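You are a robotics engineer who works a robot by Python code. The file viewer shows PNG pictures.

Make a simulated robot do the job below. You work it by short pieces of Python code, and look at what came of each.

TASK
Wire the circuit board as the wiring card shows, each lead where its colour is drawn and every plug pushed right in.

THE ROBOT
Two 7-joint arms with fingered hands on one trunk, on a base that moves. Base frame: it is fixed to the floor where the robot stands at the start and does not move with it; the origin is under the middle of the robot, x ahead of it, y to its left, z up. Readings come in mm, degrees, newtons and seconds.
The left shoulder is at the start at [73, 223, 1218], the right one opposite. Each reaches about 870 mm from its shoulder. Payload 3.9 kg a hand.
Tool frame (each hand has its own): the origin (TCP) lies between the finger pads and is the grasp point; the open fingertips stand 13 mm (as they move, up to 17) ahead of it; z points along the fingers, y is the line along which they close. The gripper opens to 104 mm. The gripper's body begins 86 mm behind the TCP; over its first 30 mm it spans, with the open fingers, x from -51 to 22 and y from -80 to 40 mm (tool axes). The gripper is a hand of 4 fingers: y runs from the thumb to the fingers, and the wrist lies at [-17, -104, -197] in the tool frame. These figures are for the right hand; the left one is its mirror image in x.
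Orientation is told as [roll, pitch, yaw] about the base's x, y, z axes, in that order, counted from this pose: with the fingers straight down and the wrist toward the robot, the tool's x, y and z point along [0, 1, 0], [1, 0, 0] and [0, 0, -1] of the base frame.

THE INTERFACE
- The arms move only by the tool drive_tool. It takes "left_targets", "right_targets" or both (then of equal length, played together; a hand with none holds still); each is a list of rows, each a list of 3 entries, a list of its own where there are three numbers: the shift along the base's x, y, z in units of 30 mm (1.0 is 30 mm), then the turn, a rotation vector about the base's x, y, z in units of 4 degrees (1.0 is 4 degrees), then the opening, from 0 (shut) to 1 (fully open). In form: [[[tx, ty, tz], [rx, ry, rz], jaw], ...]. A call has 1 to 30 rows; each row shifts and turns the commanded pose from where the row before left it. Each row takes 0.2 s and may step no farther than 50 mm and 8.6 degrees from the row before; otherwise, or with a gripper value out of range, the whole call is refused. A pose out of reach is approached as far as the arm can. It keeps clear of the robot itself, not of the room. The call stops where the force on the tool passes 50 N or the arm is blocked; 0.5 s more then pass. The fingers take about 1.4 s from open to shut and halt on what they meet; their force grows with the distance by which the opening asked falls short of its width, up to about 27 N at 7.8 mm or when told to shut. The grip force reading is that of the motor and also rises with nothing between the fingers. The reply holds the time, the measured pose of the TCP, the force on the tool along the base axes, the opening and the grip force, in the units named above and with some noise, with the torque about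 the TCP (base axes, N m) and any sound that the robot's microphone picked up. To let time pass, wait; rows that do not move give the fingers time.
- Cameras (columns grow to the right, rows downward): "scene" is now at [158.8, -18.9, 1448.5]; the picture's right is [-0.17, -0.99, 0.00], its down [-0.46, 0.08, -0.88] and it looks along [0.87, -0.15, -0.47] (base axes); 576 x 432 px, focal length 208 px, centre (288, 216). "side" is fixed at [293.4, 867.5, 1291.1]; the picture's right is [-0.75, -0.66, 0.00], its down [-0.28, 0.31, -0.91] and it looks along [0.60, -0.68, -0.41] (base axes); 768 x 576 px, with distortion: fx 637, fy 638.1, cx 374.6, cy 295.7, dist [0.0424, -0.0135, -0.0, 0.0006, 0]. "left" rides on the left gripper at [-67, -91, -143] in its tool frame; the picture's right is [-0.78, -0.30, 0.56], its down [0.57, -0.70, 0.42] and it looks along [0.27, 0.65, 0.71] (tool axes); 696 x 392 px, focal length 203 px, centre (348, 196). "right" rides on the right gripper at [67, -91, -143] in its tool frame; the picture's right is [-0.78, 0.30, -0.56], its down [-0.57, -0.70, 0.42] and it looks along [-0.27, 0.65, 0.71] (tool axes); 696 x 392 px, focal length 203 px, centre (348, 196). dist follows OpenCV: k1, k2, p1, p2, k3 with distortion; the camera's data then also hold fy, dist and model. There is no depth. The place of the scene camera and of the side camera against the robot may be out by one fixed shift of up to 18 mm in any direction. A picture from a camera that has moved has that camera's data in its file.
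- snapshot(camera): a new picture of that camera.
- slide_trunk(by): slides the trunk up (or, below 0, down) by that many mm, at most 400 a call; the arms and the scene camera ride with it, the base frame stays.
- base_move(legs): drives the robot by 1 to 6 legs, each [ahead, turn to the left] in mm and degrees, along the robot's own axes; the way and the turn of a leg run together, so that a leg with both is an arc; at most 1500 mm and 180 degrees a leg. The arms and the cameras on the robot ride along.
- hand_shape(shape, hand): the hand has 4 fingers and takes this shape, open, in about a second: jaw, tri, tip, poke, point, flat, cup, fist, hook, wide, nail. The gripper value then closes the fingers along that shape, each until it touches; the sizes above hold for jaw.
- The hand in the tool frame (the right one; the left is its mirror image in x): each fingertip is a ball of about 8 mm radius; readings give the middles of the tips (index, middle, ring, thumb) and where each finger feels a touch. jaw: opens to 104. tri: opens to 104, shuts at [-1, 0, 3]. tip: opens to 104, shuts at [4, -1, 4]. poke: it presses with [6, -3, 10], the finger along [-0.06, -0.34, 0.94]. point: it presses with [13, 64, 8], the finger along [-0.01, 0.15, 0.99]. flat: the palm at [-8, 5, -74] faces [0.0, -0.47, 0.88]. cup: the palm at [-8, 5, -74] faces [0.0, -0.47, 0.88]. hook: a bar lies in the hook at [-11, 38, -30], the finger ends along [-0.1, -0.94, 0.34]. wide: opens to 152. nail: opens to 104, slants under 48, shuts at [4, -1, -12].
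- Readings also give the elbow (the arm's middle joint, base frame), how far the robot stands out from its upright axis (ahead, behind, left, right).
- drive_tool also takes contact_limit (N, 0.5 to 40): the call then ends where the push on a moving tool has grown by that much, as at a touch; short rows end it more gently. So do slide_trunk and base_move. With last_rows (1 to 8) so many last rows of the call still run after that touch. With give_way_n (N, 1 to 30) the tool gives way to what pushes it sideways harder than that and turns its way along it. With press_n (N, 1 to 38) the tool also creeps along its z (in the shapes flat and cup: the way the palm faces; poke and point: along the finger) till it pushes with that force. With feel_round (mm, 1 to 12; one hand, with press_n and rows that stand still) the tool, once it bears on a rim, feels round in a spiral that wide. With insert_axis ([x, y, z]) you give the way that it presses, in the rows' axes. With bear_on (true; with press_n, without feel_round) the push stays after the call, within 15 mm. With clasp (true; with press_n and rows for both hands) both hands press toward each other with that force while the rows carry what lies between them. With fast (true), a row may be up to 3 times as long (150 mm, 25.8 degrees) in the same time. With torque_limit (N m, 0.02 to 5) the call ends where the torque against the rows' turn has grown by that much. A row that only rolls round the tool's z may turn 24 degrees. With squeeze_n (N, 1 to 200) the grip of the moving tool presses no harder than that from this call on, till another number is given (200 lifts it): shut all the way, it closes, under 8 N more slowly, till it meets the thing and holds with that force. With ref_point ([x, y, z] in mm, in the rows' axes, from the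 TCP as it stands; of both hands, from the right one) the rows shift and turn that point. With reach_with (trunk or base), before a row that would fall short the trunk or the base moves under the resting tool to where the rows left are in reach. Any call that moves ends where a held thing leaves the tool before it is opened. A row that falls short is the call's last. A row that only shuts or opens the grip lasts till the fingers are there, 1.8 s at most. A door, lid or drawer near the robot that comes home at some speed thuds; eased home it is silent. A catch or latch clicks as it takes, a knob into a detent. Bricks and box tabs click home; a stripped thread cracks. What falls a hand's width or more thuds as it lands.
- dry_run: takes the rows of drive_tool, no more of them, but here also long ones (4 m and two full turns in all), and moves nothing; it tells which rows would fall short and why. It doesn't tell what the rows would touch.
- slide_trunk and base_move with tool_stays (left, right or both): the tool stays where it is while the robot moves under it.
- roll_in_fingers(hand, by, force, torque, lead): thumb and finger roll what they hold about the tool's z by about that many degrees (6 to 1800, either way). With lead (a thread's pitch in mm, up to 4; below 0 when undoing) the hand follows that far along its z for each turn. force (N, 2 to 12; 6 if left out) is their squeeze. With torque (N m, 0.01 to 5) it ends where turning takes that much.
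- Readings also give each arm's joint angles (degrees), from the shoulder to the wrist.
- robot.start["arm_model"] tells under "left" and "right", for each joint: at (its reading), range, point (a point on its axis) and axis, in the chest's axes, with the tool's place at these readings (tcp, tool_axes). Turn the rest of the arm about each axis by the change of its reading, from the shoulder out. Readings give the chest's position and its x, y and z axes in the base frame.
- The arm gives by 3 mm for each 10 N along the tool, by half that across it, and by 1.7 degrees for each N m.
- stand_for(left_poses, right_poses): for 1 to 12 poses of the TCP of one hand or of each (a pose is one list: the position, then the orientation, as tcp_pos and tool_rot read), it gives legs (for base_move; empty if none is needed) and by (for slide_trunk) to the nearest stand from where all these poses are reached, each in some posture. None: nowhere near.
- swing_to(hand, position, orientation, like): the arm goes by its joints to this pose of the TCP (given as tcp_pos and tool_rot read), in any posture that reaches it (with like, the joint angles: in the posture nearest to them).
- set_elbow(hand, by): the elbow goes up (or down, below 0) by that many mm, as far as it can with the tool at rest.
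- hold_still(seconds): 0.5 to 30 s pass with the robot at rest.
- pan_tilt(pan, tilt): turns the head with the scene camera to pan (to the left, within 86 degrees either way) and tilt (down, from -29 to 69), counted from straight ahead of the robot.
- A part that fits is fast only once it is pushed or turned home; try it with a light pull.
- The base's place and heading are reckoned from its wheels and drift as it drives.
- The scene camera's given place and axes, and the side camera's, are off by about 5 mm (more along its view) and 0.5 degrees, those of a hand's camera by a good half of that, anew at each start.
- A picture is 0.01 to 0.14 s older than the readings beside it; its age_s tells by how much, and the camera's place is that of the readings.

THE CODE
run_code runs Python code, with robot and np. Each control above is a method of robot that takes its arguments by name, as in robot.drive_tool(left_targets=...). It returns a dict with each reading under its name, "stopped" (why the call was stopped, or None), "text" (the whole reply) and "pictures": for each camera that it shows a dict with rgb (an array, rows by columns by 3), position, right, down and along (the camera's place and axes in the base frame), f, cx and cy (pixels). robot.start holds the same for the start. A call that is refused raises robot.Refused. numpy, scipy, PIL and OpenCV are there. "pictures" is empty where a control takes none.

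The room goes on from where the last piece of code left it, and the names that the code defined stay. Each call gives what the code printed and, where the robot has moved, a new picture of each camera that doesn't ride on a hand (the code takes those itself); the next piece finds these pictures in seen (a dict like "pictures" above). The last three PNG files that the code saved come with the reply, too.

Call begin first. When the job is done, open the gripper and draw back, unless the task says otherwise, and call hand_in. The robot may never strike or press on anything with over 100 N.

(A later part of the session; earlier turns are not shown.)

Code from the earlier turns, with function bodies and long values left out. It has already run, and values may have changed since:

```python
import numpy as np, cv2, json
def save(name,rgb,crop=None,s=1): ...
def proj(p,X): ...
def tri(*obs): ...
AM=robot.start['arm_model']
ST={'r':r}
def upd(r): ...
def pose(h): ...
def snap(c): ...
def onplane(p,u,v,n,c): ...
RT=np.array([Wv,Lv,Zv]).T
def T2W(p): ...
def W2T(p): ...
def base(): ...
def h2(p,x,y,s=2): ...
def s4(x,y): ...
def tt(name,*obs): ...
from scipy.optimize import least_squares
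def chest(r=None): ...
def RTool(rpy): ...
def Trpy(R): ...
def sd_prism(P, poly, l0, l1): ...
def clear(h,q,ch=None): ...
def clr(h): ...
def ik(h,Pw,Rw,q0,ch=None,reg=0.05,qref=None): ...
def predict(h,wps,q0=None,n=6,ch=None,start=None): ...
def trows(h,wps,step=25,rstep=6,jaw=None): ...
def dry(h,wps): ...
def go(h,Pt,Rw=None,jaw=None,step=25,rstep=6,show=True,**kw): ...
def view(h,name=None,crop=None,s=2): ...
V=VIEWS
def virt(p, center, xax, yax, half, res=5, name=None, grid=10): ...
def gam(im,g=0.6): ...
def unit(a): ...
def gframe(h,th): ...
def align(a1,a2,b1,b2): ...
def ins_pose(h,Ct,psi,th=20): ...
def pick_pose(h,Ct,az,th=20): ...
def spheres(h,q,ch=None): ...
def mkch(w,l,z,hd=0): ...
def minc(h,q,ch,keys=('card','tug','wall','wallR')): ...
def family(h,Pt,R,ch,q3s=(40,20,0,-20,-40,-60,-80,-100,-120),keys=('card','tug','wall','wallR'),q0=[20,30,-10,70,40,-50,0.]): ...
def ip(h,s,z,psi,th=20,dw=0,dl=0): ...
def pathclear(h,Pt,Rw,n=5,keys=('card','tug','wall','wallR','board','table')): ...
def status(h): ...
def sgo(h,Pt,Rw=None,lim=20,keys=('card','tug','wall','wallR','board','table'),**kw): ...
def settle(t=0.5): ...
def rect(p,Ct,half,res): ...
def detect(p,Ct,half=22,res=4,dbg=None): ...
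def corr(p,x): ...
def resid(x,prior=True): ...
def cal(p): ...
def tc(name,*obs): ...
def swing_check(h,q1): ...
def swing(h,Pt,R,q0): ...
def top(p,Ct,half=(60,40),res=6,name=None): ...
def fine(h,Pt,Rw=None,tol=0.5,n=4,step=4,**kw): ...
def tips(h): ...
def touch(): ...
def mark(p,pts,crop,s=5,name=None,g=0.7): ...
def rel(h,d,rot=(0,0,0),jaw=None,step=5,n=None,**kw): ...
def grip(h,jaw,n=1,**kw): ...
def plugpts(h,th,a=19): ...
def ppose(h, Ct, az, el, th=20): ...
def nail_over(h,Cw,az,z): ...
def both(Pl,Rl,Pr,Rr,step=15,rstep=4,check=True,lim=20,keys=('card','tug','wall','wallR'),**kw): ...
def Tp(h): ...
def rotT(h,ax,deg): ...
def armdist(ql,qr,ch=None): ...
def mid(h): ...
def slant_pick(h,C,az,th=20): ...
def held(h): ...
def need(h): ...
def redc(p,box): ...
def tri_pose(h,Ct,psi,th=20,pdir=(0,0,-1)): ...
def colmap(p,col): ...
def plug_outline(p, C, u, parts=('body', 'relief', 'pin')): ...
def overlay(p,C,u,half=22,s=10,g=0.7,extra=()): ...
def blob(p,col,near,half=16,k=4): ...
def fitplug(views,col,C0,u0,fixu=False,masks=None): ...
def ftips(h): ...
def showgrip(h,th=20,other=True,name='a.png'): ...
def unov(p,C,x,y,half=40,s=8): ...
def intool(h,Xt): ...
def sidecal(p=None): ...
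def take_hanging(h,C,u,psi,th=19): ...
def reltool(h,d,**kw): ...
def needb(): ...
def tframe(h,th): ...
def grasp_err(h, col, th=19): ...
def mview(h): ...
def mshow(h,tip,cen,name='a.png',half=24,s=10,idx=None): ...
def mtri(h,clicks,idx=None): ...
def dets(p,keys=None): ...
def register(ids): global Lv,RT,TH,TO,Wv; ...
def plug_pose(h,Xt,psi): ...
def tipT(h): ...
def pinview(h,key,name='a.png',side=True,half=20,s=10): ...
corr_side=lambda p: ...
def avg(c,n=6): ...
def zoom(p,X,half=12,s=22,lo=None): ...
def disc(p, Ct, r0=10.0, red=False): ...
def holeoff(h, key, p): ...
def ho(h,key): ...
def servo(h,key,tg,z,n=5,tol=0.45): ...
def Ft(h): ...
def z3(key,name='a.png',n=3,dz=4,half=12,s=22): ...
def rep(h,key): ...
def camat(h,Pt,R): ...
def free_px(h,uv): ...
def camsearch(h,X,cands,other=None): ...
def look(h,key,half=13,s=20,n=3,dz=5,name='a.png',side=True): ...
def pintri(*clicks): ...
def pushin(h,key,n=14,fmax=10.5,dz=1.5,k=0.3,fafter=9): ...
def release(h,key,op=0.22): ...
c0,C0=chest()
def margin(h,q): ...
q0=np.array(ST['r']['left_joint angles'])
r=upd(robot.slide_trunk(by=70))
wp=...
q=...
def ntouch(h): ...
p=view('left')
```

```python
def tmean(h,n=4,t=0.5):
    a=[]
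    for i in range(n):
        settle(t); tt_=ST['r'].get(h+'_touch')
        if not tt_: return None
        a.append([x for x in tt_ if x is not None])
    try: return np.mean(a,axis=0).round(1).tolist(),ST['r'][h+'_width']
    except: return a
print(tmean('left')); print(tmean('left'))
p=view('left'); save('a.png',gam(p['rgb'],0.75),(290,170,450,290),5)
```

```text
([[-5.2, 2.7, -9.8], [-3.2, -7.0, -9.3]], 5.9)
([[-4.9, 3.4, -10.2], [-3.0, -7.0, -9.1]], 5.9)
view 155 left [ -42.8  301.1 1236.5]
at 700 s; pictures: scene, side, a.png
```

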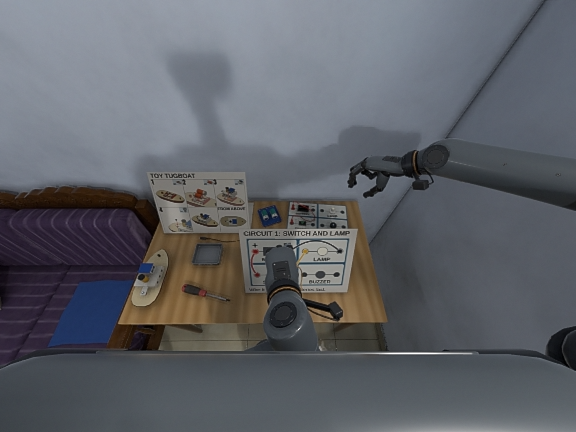

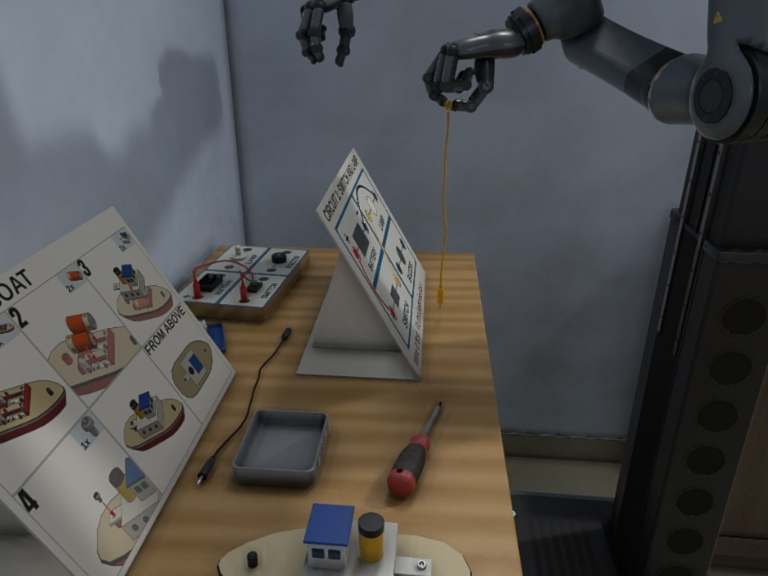

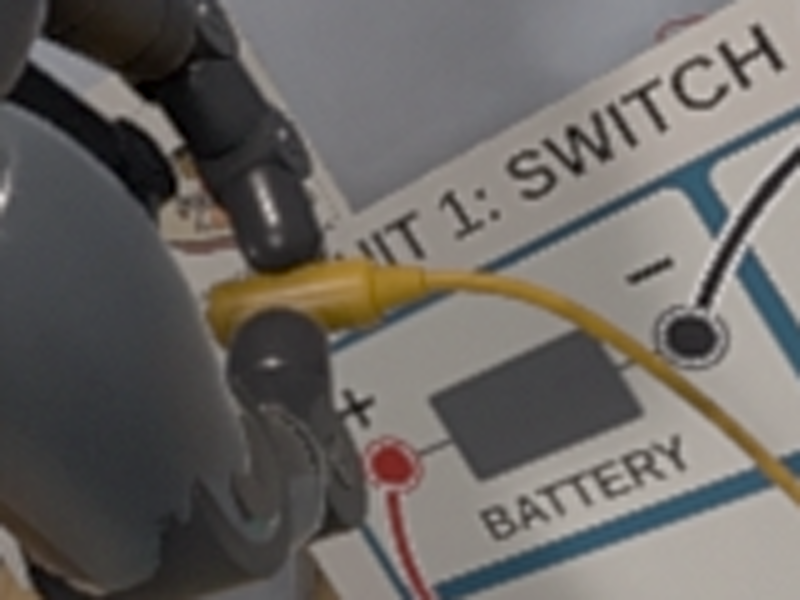

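```python
for k in (2,3,4):
    sgo('left',*wp[k],step=8,rstep=2); print(touch()); assert ntouch('left')>=2
settle(1.5)
pl=view('left');pr=view('right')
save('a.png',np.vstack([gam(pl['rgb'],0.75),gam(pr['rgb'],0.75)]),s=1.5)
```

```text
left T [ 144.4  384.3 1260.3] [ -0.2 -27.2  10. ] clear (268, 'card', 'thumb') q [  3   9 -67 128 -56 -96  58] F [ 0.4 -1.2  0. ] w 5.2 g 5.0
['left_touch: [[-4.5, 2.7, -10.5], -, -, [-2.8, -8.6, -7.4]]']
left T [ 205.2  385.6 1373.1] [  0.4 -30.1   9.6] clear (305, 'card', 'upper') q [  24   -1  -54  127  -46 -107   45] F [ 0.  -0.5 -0.1] w 4.6 g 5.0
['left_touch: [[-5.3, 3.7, -8.8], -, -, [-3.1, -7.0, -8.1]]']
left T [ 239.   395.8 1426.1] [ -0.3 -32.8   0.3] clear (292, 'card', 'upper') q [  29   -2  -43  130  -35 -101   34] F [-0.2  0.9 -0.1] w 4.6 g 4.7
['left_touch: [[-5.3, 3.0, -8.7], -, -, [-3.4, -7.1, -8.2]]']
view 156 left [  84.1  326.3 1495.3]
view 157 right [ 179.1  115.4 1324.9]
at 712 s; pictures: scene, side, a.png
```

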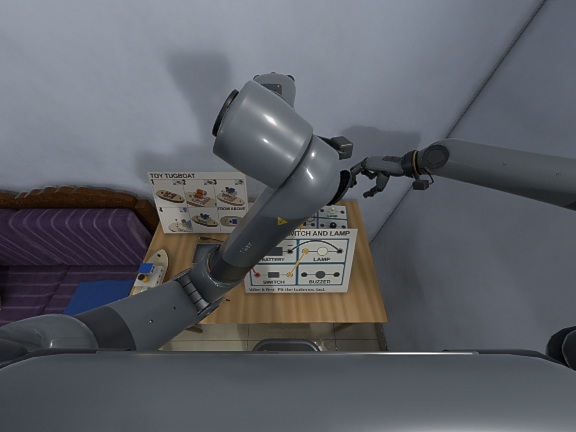

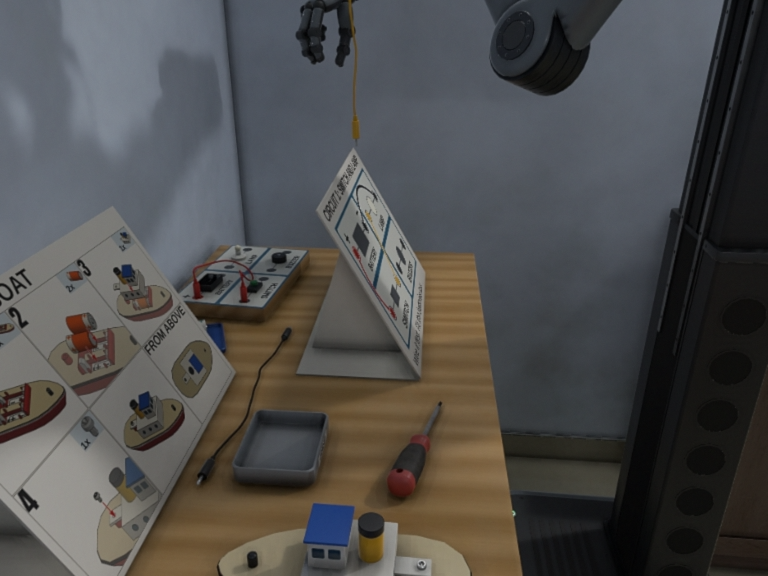

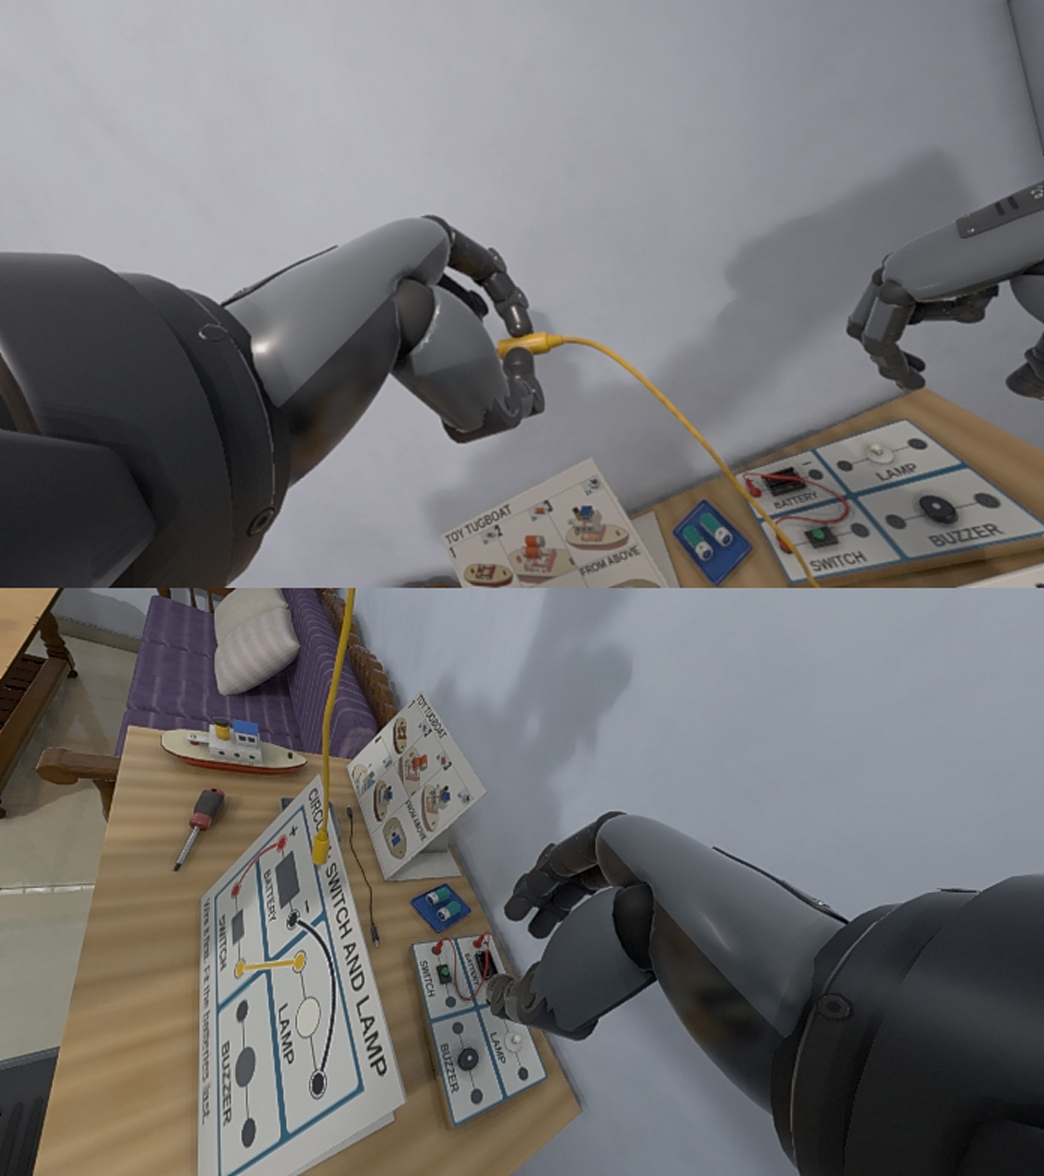

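```python
sgo('left',[345,450,1425],RTool([0,-30,-12]),step=7,rstep=1.5); print(touch()); assert ntouch('left')>=2
grip('right',0.38)
sgo('right',*tri_pose('right',[385,330,1100],30,19),step=12)
settle(3); print(tmean('left'))
pr=view('right'); ps=sidecal()
save('a.png',gam(pr['rgb'],0.75),s=1.5)
```

```text
left T [ 344.   450.9 1425.6] [  0.1 -30.3 -12.1] clear (239, 'wall', 'index') q [ 35  16 -24 125   2 -86  30] F [-0.7 -0.2  0.3] w 4.6 g 5.0
['left_touch: [[-4.5, 3.4, -8.8], -, -, [-3.6, -6.5, -7.7]]']
right T [ 385.   328.3 1103.5] [19.   0.1 29.8] clear (138, 'card', 'thumb') q [ 61  48 -78  87  78 -30  28] F [ 1.1  0.7 -0.2] w 39.9 g 0.2
([[-4.9, 3.0, -9.3], [-4.2, -6.9, -7.9]], 4.6)
view 158 right [ 297.5  297.  1260.2]
at 726 s; pictures: scene, side, a.png
```

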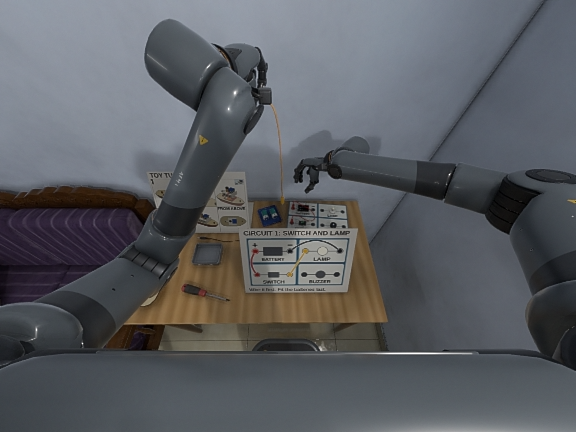

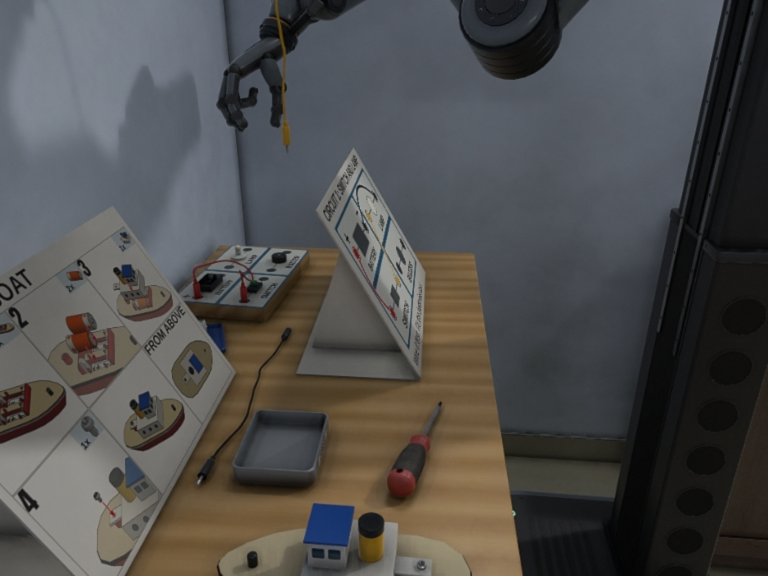

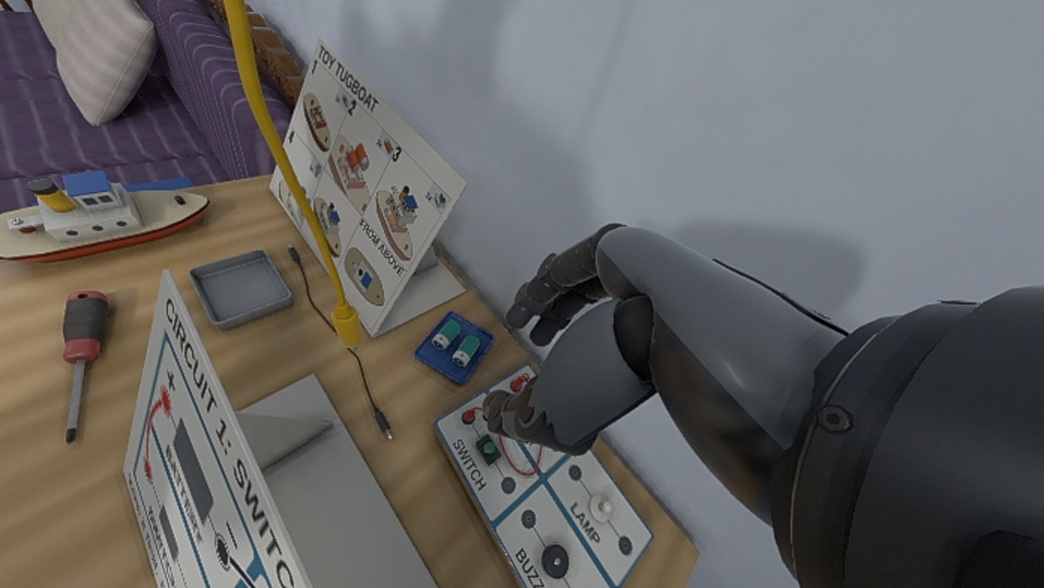

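```python
X,e=tri(h2(cal(pr),347,326,1.5),(ps,286.5,135)); C=W2T(X); print(C,e)
vs=[cal(pr)]
sgo('right',*tri_pose('right',C+[60,-75,5],-5,19),step=12); settle(); vs.append(cal(view('right')))
sgo('right',*tri_pose('right',C+[0,-90,5],55,19),step=12); settle(); vs.append(cal(view('right')))
sgo('right',*tri_pose('right',C+[28,-50,4],30,19),step=12); settle(); vs.append(cal(view('right')))
C,u=fitplug(vs,'yellow',C,[0,0,-1]); print(C,u)
save('a.png',np.hstack([overlay(p,C,u,22,8) for p in vs+[sidecal()]])); print(tmean('left',2))
```

```text
[ 320.5  398.6 1097.4] [0.4, 0.4]
right T [ 380.4  322.9 1107. ] [18.8 -0.2 -4.9] clear (132, 'card', 'thumb') q [ 47  46 -69  96  26 -48  88] F [-0.2 -1.1  0.3] w 39.9 g 0.1
view 159 right [ 292.3  348.2 1263.7]
right T [ 319.5  308.2 1106.6] [19.  -0.2 54.7] clear (105, 'card', 'thumb') q [ 61  53 -76  90 108 -40 -16] F [-0.3 -0.1 -0.2] w 39.9 g 0.0
view 160 right [ 253.   241.5 1264.5]
right T [ 348.6  346.7 1103.8] [19.1  0.  30. ] clear (114, 'card', 'thumb') q [ 63  51 -86  95  66 -26  43] F [-0.8 -0.2  0.1] w 39.9 g 0.2
view 161 right [ 262.7  315.3 1261.9]
[ 322.63  401.55 1095.32] [ 0.03   0.094 -0.995]
([[-4.8, 2.7, -9.2], [-4.0, -6.4, -8.0]], 4.6)
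at 734 s; pictures: scene, side, a.png
```

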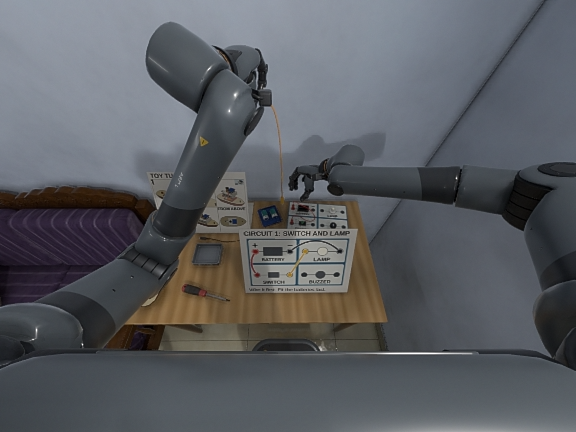

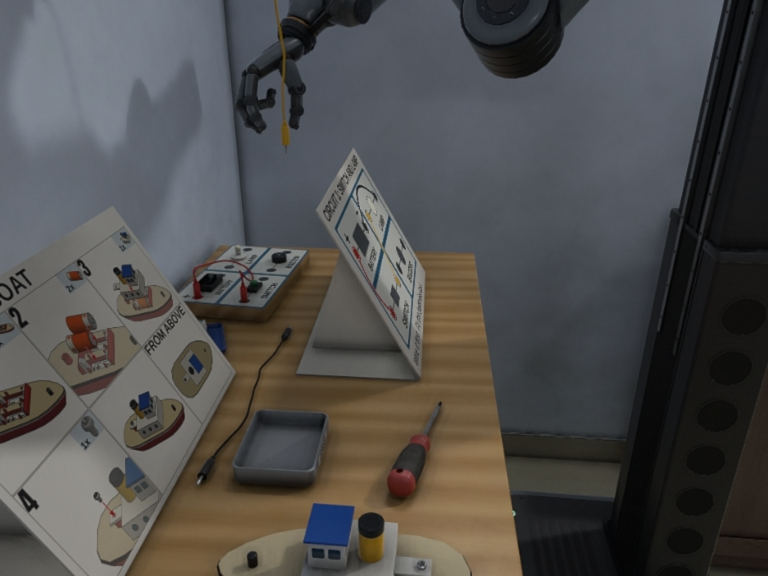

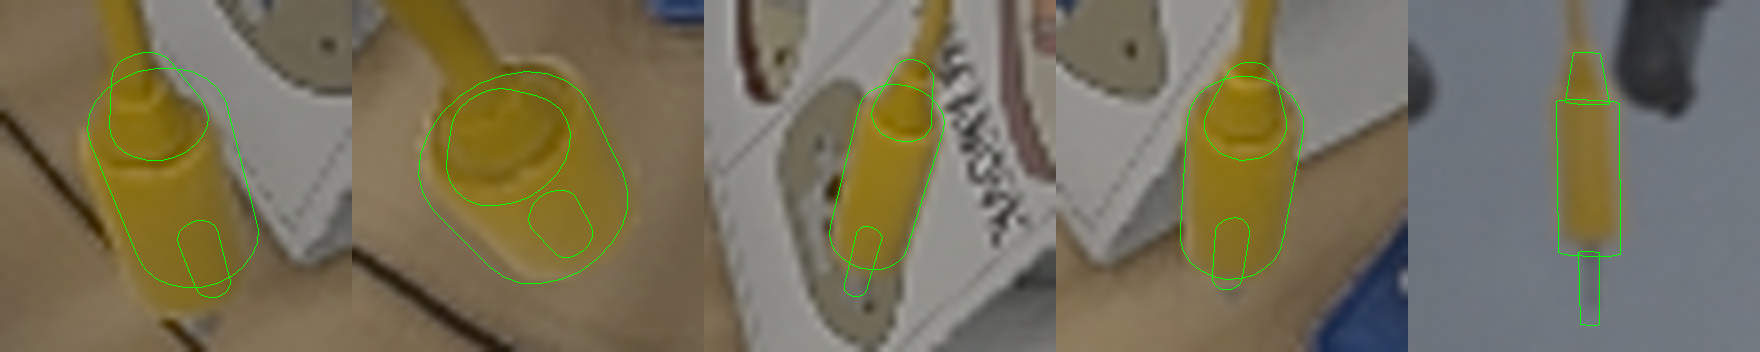

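```python
C,u=fitplug(vs[1:],'yellow',C,[0,0,-1]); print(C,u)
im=take_hanging('right',C,u,30); print(grasp_err('right','yellow'))
ps=sidecal(); save('a.png',np.hstack([im,overlay(ps,C,u,40,8)]))
```

```text
[ 324.47  403.61 1091.11] [ 0.041  0.072 -0.997]
right T [ 344.9  360.4 1097.2] [21.  -3.7 30. ] clear (105, 'card', 'thumb') q [ 60  50 -84  95  59 -22  47] F [-0.3  0.4 -0.7] w 39.9 g 0.0
right T [ 323.7  401.3 1098.8] [21.1 -4.2 30.1] clear (94, 'card', 'thumb') q [ 56  47 -81  98  47 -26  56] F [-0.1 -0.3 -0.3] w 39.9 g 0.0
view 162 right [ 230.2  358.4 1248. ]
[-2.56  0.56]
at 739 s; pictures: scene, side, a.png
```

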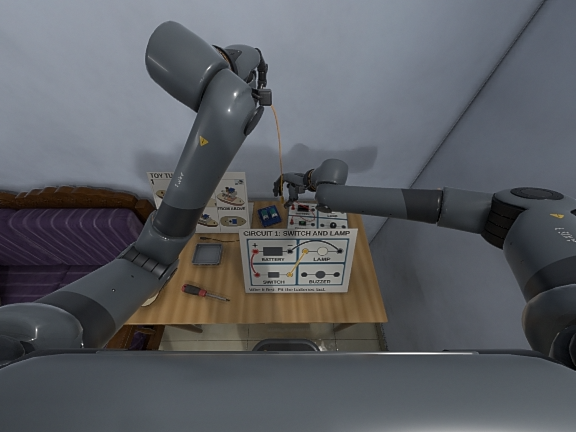

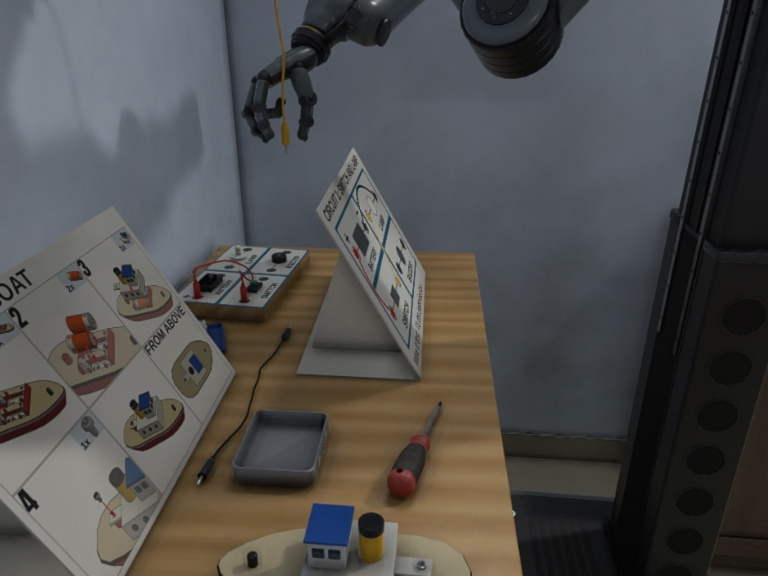

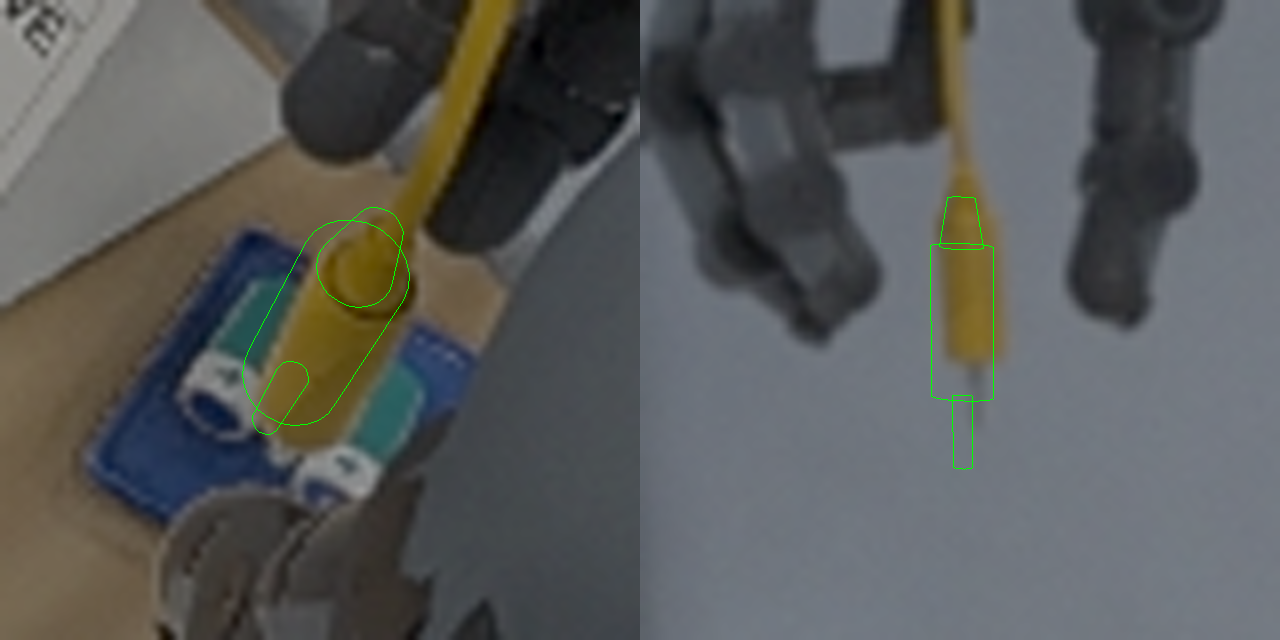

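```python
def side_tied(h,click,crop,s,which=(0,3),ps=None):
    # shift side camera so the given fingertip clicks (zoomed coords) match
    ps=dict(ps); P,R=pose(h); f=np.array(ftips(h)); d=[]
    for k,ck in zip(which,click):
        X=P+R@f[k]; z=(X-ps['position'])@ps['along']; d.append((np.array([crop[0]+(ck[0]+.5)/s-.5,crop[1]+(ck[1]+.5)/s-.5])-proj(ps,X))*z/ps['f'])
    print('side shifts',np.round(d,1)); d=np.mean(d,axis=0); ps['position']=ps['position']-ps['right']*d[0]-ps['down']*d[1]; return ps
c=proj(ps,T2W(C)); crop=(int(round(c[0]))-40,int(round(c[1]))-40)
ps2=side_tied('right',[(845-640,272),(1106-640,278)],crop,8,ps=ps)
C2,u2=fitplug([cal(V[-1]),ps2],'yellow',C,u); print(C2,u2,intool('right',C2),pose('right')[1].T@RT@u2)
c_,n_,p_=tframe('right',19); print('ideal',c_+4*p_)
save('a.png',np.hstack([overlay(cal(V[-1]),C2,u2,40,8),overlay(ps2,C2,u2,40,8,extra=[W2T(pose('right')[0]+pose('right')[1]@np.array(f)) for f in ftips('right')])]))
```

```text
side shifts [[ 0.1 -3.3]
 [ 0.4 -2.6]]
[ 324.56  401.62 1092.29] [ 0.061  0.038 -0.997] [-2.5  0.4  6.1] [-0.35774098 -0.00137891  0.93337746]
ideal [-0.70227262  1.5         7.4820743 ]
at 739 s; pictures: a.png
```

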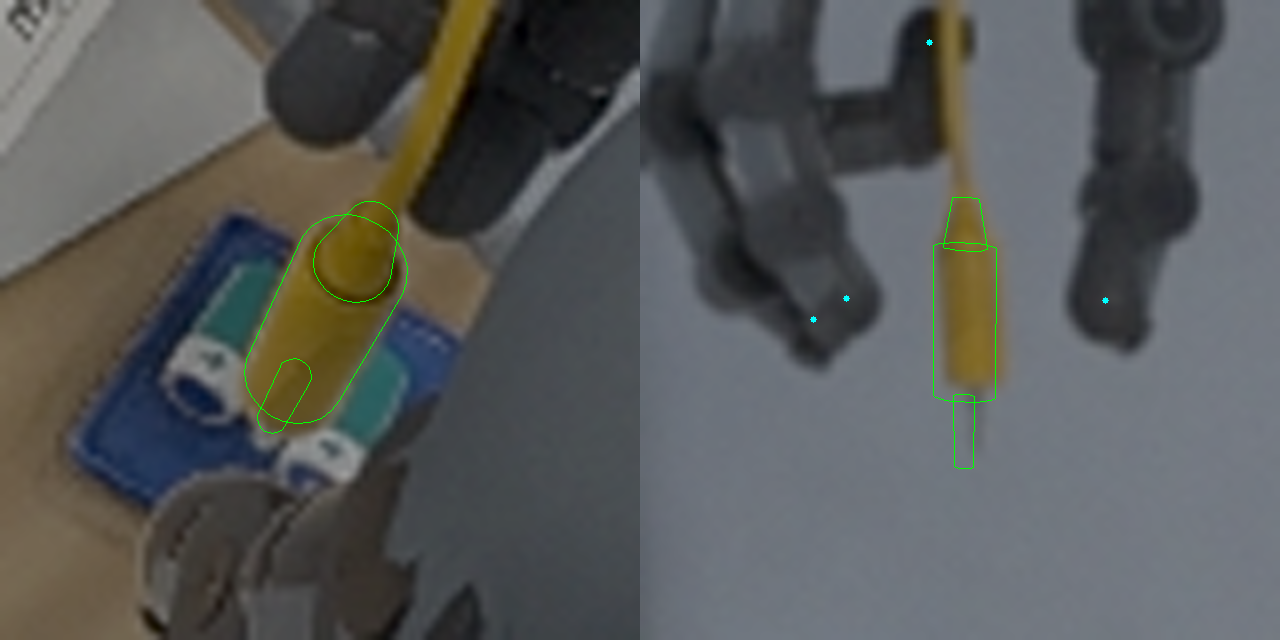

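```python
def zpix(p,Cc,half,s,ck):
    c=proj(p,T2W(Cc)); return (p,int(round(c[0]))-half+(ck[0]%(2*half*s)+.5)/s-.5,int(round(c[1]))-half+(ck[1]+.5)/s-.5)
p=cal(V[-1]); X,e=tri((p,*proj(p,T2W(C2))),zpix(ps2,C2,40,8,(972,312))); C3=W2T(X); print(C3,e,intool('right',C3))
d=intool('right',C3)-(c_+4*p_); print(d)
reltool('right',d,step=1.5); settle(1.5)
P_,R_=pose('right'); Ci=W2T(P_+R_@(c_+4*p_)); ui=RT.T@R_@p_
p=cal(view('right')); print(grasp_err('right','yellow'))
q=sidecal(); q['position']=ps2['position']
save('a.png',np.hstack([overlay(p,Ci,ui,40,8),overlay(q,Ci,ui,40,8,extra=[W2T(P_+R_@np.array(f)) for f in ftips('right')])]))
```

```text
[ 323.2  401.1 1094.2] [0.2, 0.2] [-1.5 -0.9  4.3]
[-0.79772738 -2.4        -3.1820743 ]
view 163 right [ 227.9  356.2 1249.9]
[ 2.05 -1.53]
at 741 s; pictures: scene, side, a.png
```

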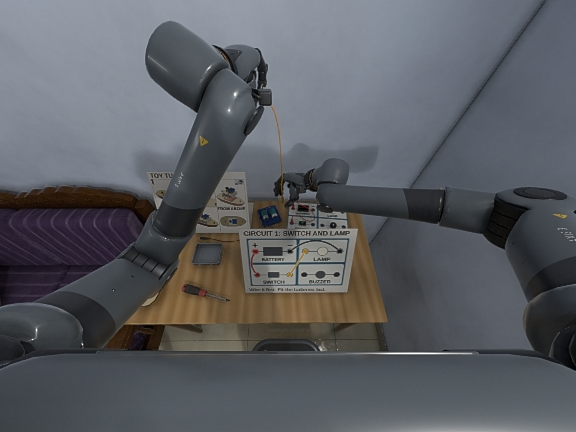

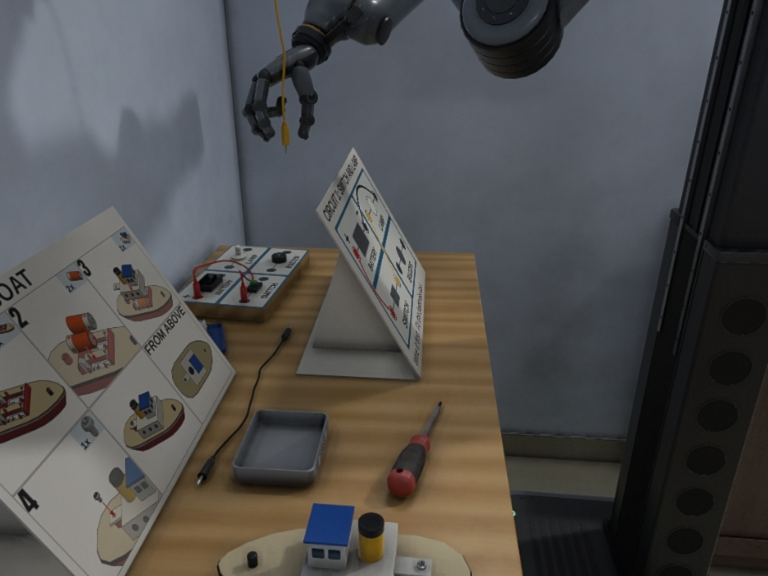

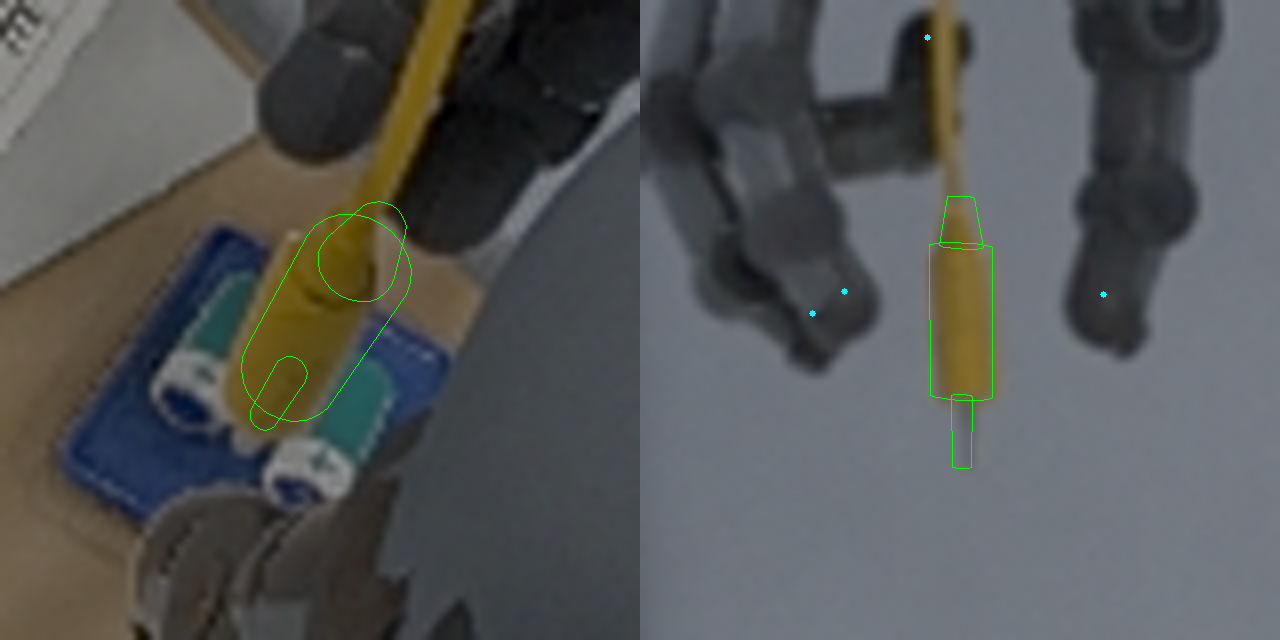

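```python
def gview(h,col,sidepos=None,th=19):
    c_,n_,p_=tframe(h,th); P_,R_=pose(h); Ci=W2T(P_+R_@(c_+4*p_)); ui=RT.T@R_@p_
    p=cal(view(h)); 
    try: print('err',grasp_err(h,col))
    except Exception as e: print(e)
    q=sidecal()
    if sidepos is not None: q['position']=sidepos
    ex=[W2T(P_+R_@np.array(f)) for f in ftips(h)]
    save('a.png',np.hstack([overlay(p,Ci,ui,32,10,extra=ex),overlay(q,Ci,ui,32,10,extra=ex)])); return p,q,Ci
reltool('right',[1.8,-1.2,0],step=1); grip('right',0.24); settle(2)
_=gview('right','yellow',ps2['position']); print(tmean('left',1))
```

```text
view 164 right [ 226.   357.4 1251.1]
err [-1.96  3.49]
([[-4.6, 3.1, -8.3], [-4.6, -7.2, -7.2]], 4.3)
at 746 s; pictures: scene, side, a.png
```

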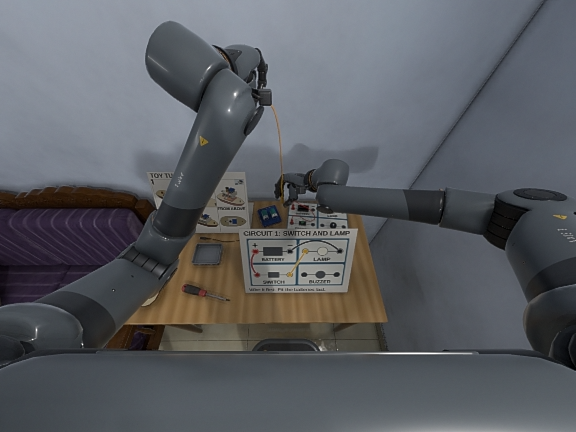

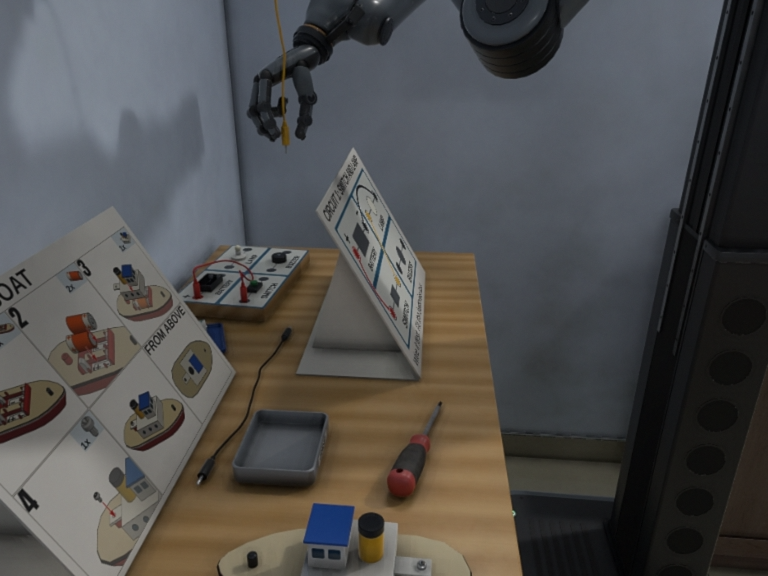

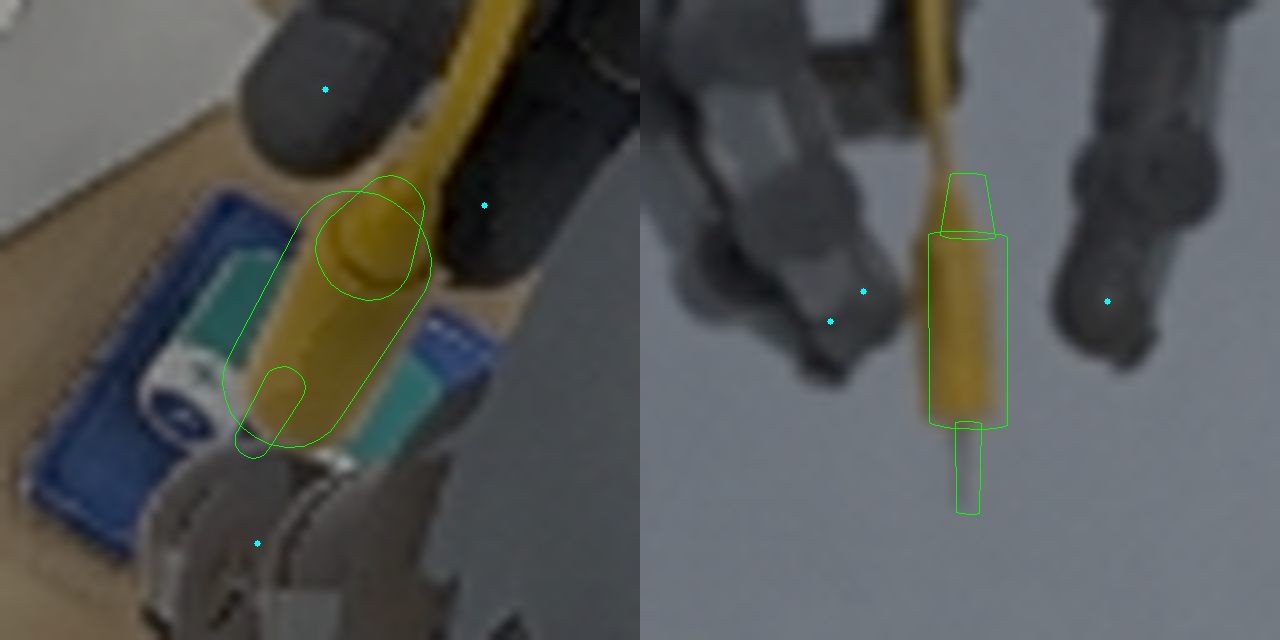

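```python
def gfit(h,col,th=19):
    # fit plug x,y offset in tool frame from own camera (height and lean assumed ideal)
    c_,n_,p_=tframe(h,th); p=dict(snap(h)); p['hand']=h; p['tcp'],p['R']=pose(h); p=cal(p); P_,R_=pose(h)
    Ci=W2T(P_+R_@(c_+4*p_)); ui=RT.T@R_@p_; cc=proj(p,T2W(Ci)); half=26; x0,y0=int(cc[0])-half,int(cc[1])-half
    m=colmap(p,col)[y0:y0+2*half,x0:x0+2*half]; A=RT.T@R_
    def res(x):
        S=8; im=np.zeros((2*half*S,2*half*S),'u1')
        for hl in plug_outline(p,Ci+A@np.r_[x,0],ui,('body','relief')): cv2.fillConvexPoly(im,np.round(((hl-[x0,y0]+.5)*S-.5)*16).astype(np.int32),255,cv2.LINE_AA,4)
        return (cv2.GaussianBlur(cv2.resize(im.astype('f4')/255,m.shape[::-1],interpolation=cv2.INTER_AREA),(0,0),0.7)-m).ravel()
    s=least_squares(res,np.zeros(2),jac=lambda x:np.array([(res(x+d)-res(x-d))/0.5 for d in np.eye(2)*0.25]).T,max_nfev=12); return s.x.round(2)
for i in range(5):
    settle(0.5+0.07*i); print(gfit('right','yellow'))
```

```text
[-1.84  3.11]
[-1.81  3.05]
[-1.8  3. ]
[-1.88  3.21]
[-1.8   3.03]
at 749 s; pictures: scene, side
```

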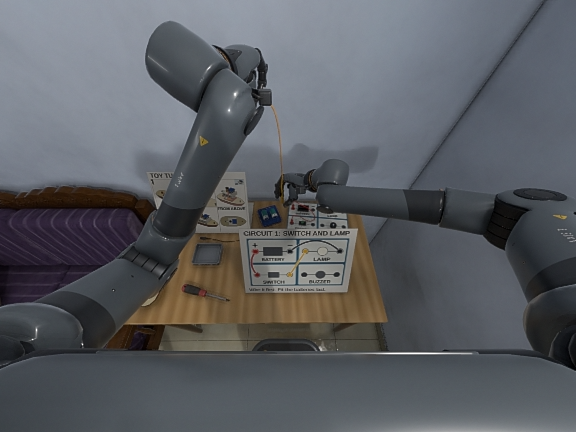

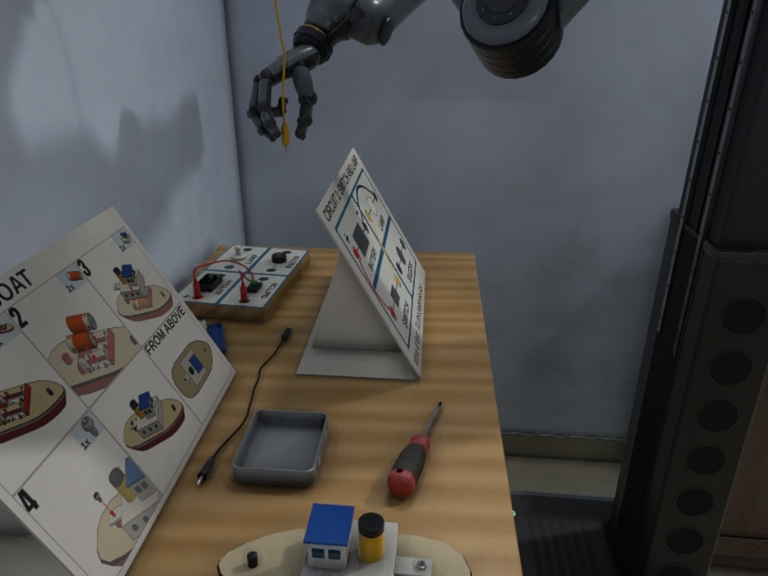

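```python
def gservo(h,col,tg=(0,0.5),n=8,tolx=0.6,toly=2.0):
    for i in range(n):
        settle(); e=gfit(h,col)-np.array(tg); print(' ',e)
        if abs(e[0])<tolx and abs(e[1])<toly: return True
        reltool(h,np.r_[e*0.55,0],step=1)
    return False
print(gservo('right','yellow'))
_=gview('right','yellow',ps2['position'])
```

```text
[-1.89  2.64]
  [-0.61  2.21]
  [-2.03  2.98]
  [ 1.03 -0.21]
  [ 1.38 -0.37]
  [0.02 1.05]
True
view 165 right [ 231.9  357.6 1251.6]
err [0.19 1.1 ]
at 755 s; pictures: scene, side, a.png
```

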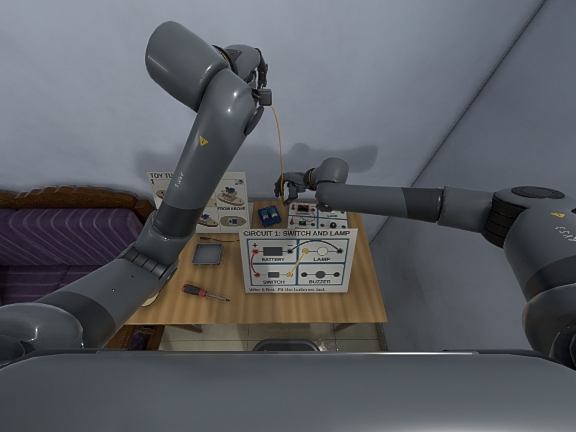

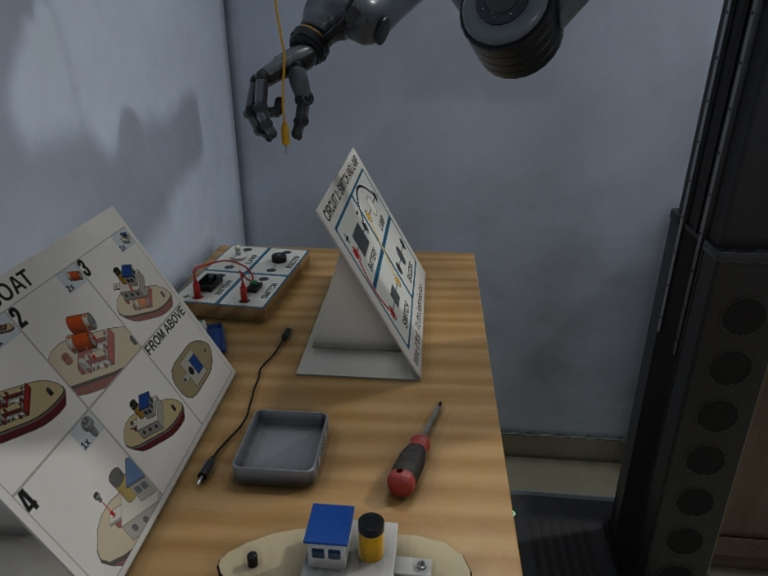

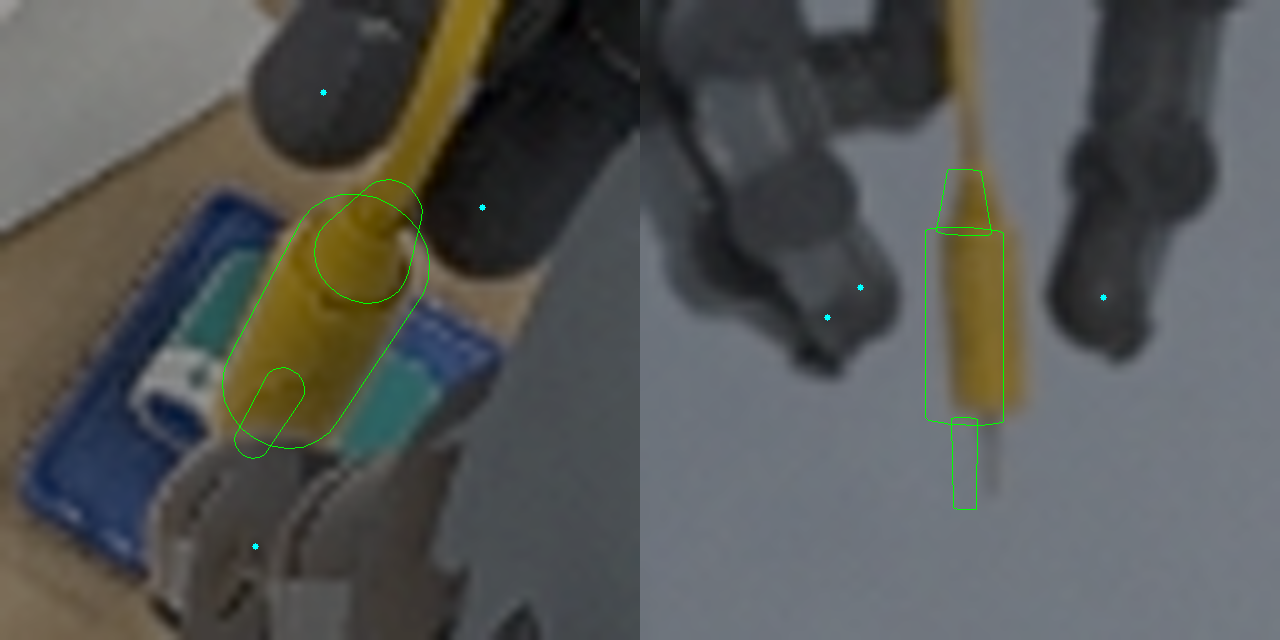

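```python
grip('right',0,squeeze_n=6); settle(); print(touch(),ftips('right'),ST['r']['right_finger_force'])
if held('right'):
    grip('right',0,squeeze_n=9); settle(); print(touch(),ftips('right'),ST['r']['right_finger_force'])
_=gview('right','yellow',ps2['position'])
```

```text
['left_touch: [[-5.5, 3.3, -8.5], -, -, [-4.3, -6.3, -7.4]]', 'right_touch: [[2.4, 3.7, 3.0], [-6.3, 0.9, 6.3], -, [-0.2, -7.3, 3.4]]'] [[7.5, 6.9, 5.2], [-10.6, 6.3, 4.0], [-29.8, -7.6, -60.2], [-0.6, -14.2, 3.5]] 4.7
['left_touch: [[-4.4, 2.9, -8.1], -, -, [-4.5, -7.4, -6.4]]', 'right_touch: [[3.8, 3.3, 3.5], [-7.3, 2.4, 5.6], -, [-1.2, -6.3, 4.5]]'] [[7.5, 6.9, 5.2], [-10.6, 6.3, 4.0], [-29.5, -5.1, -64.8], [0.0, -13.1, 3.5]] 6.5
view 166 right [ 231.9  357.6 1251.6]
err [-3.96  7.98]
at 758 s; pictures: scene, side, a.png
```

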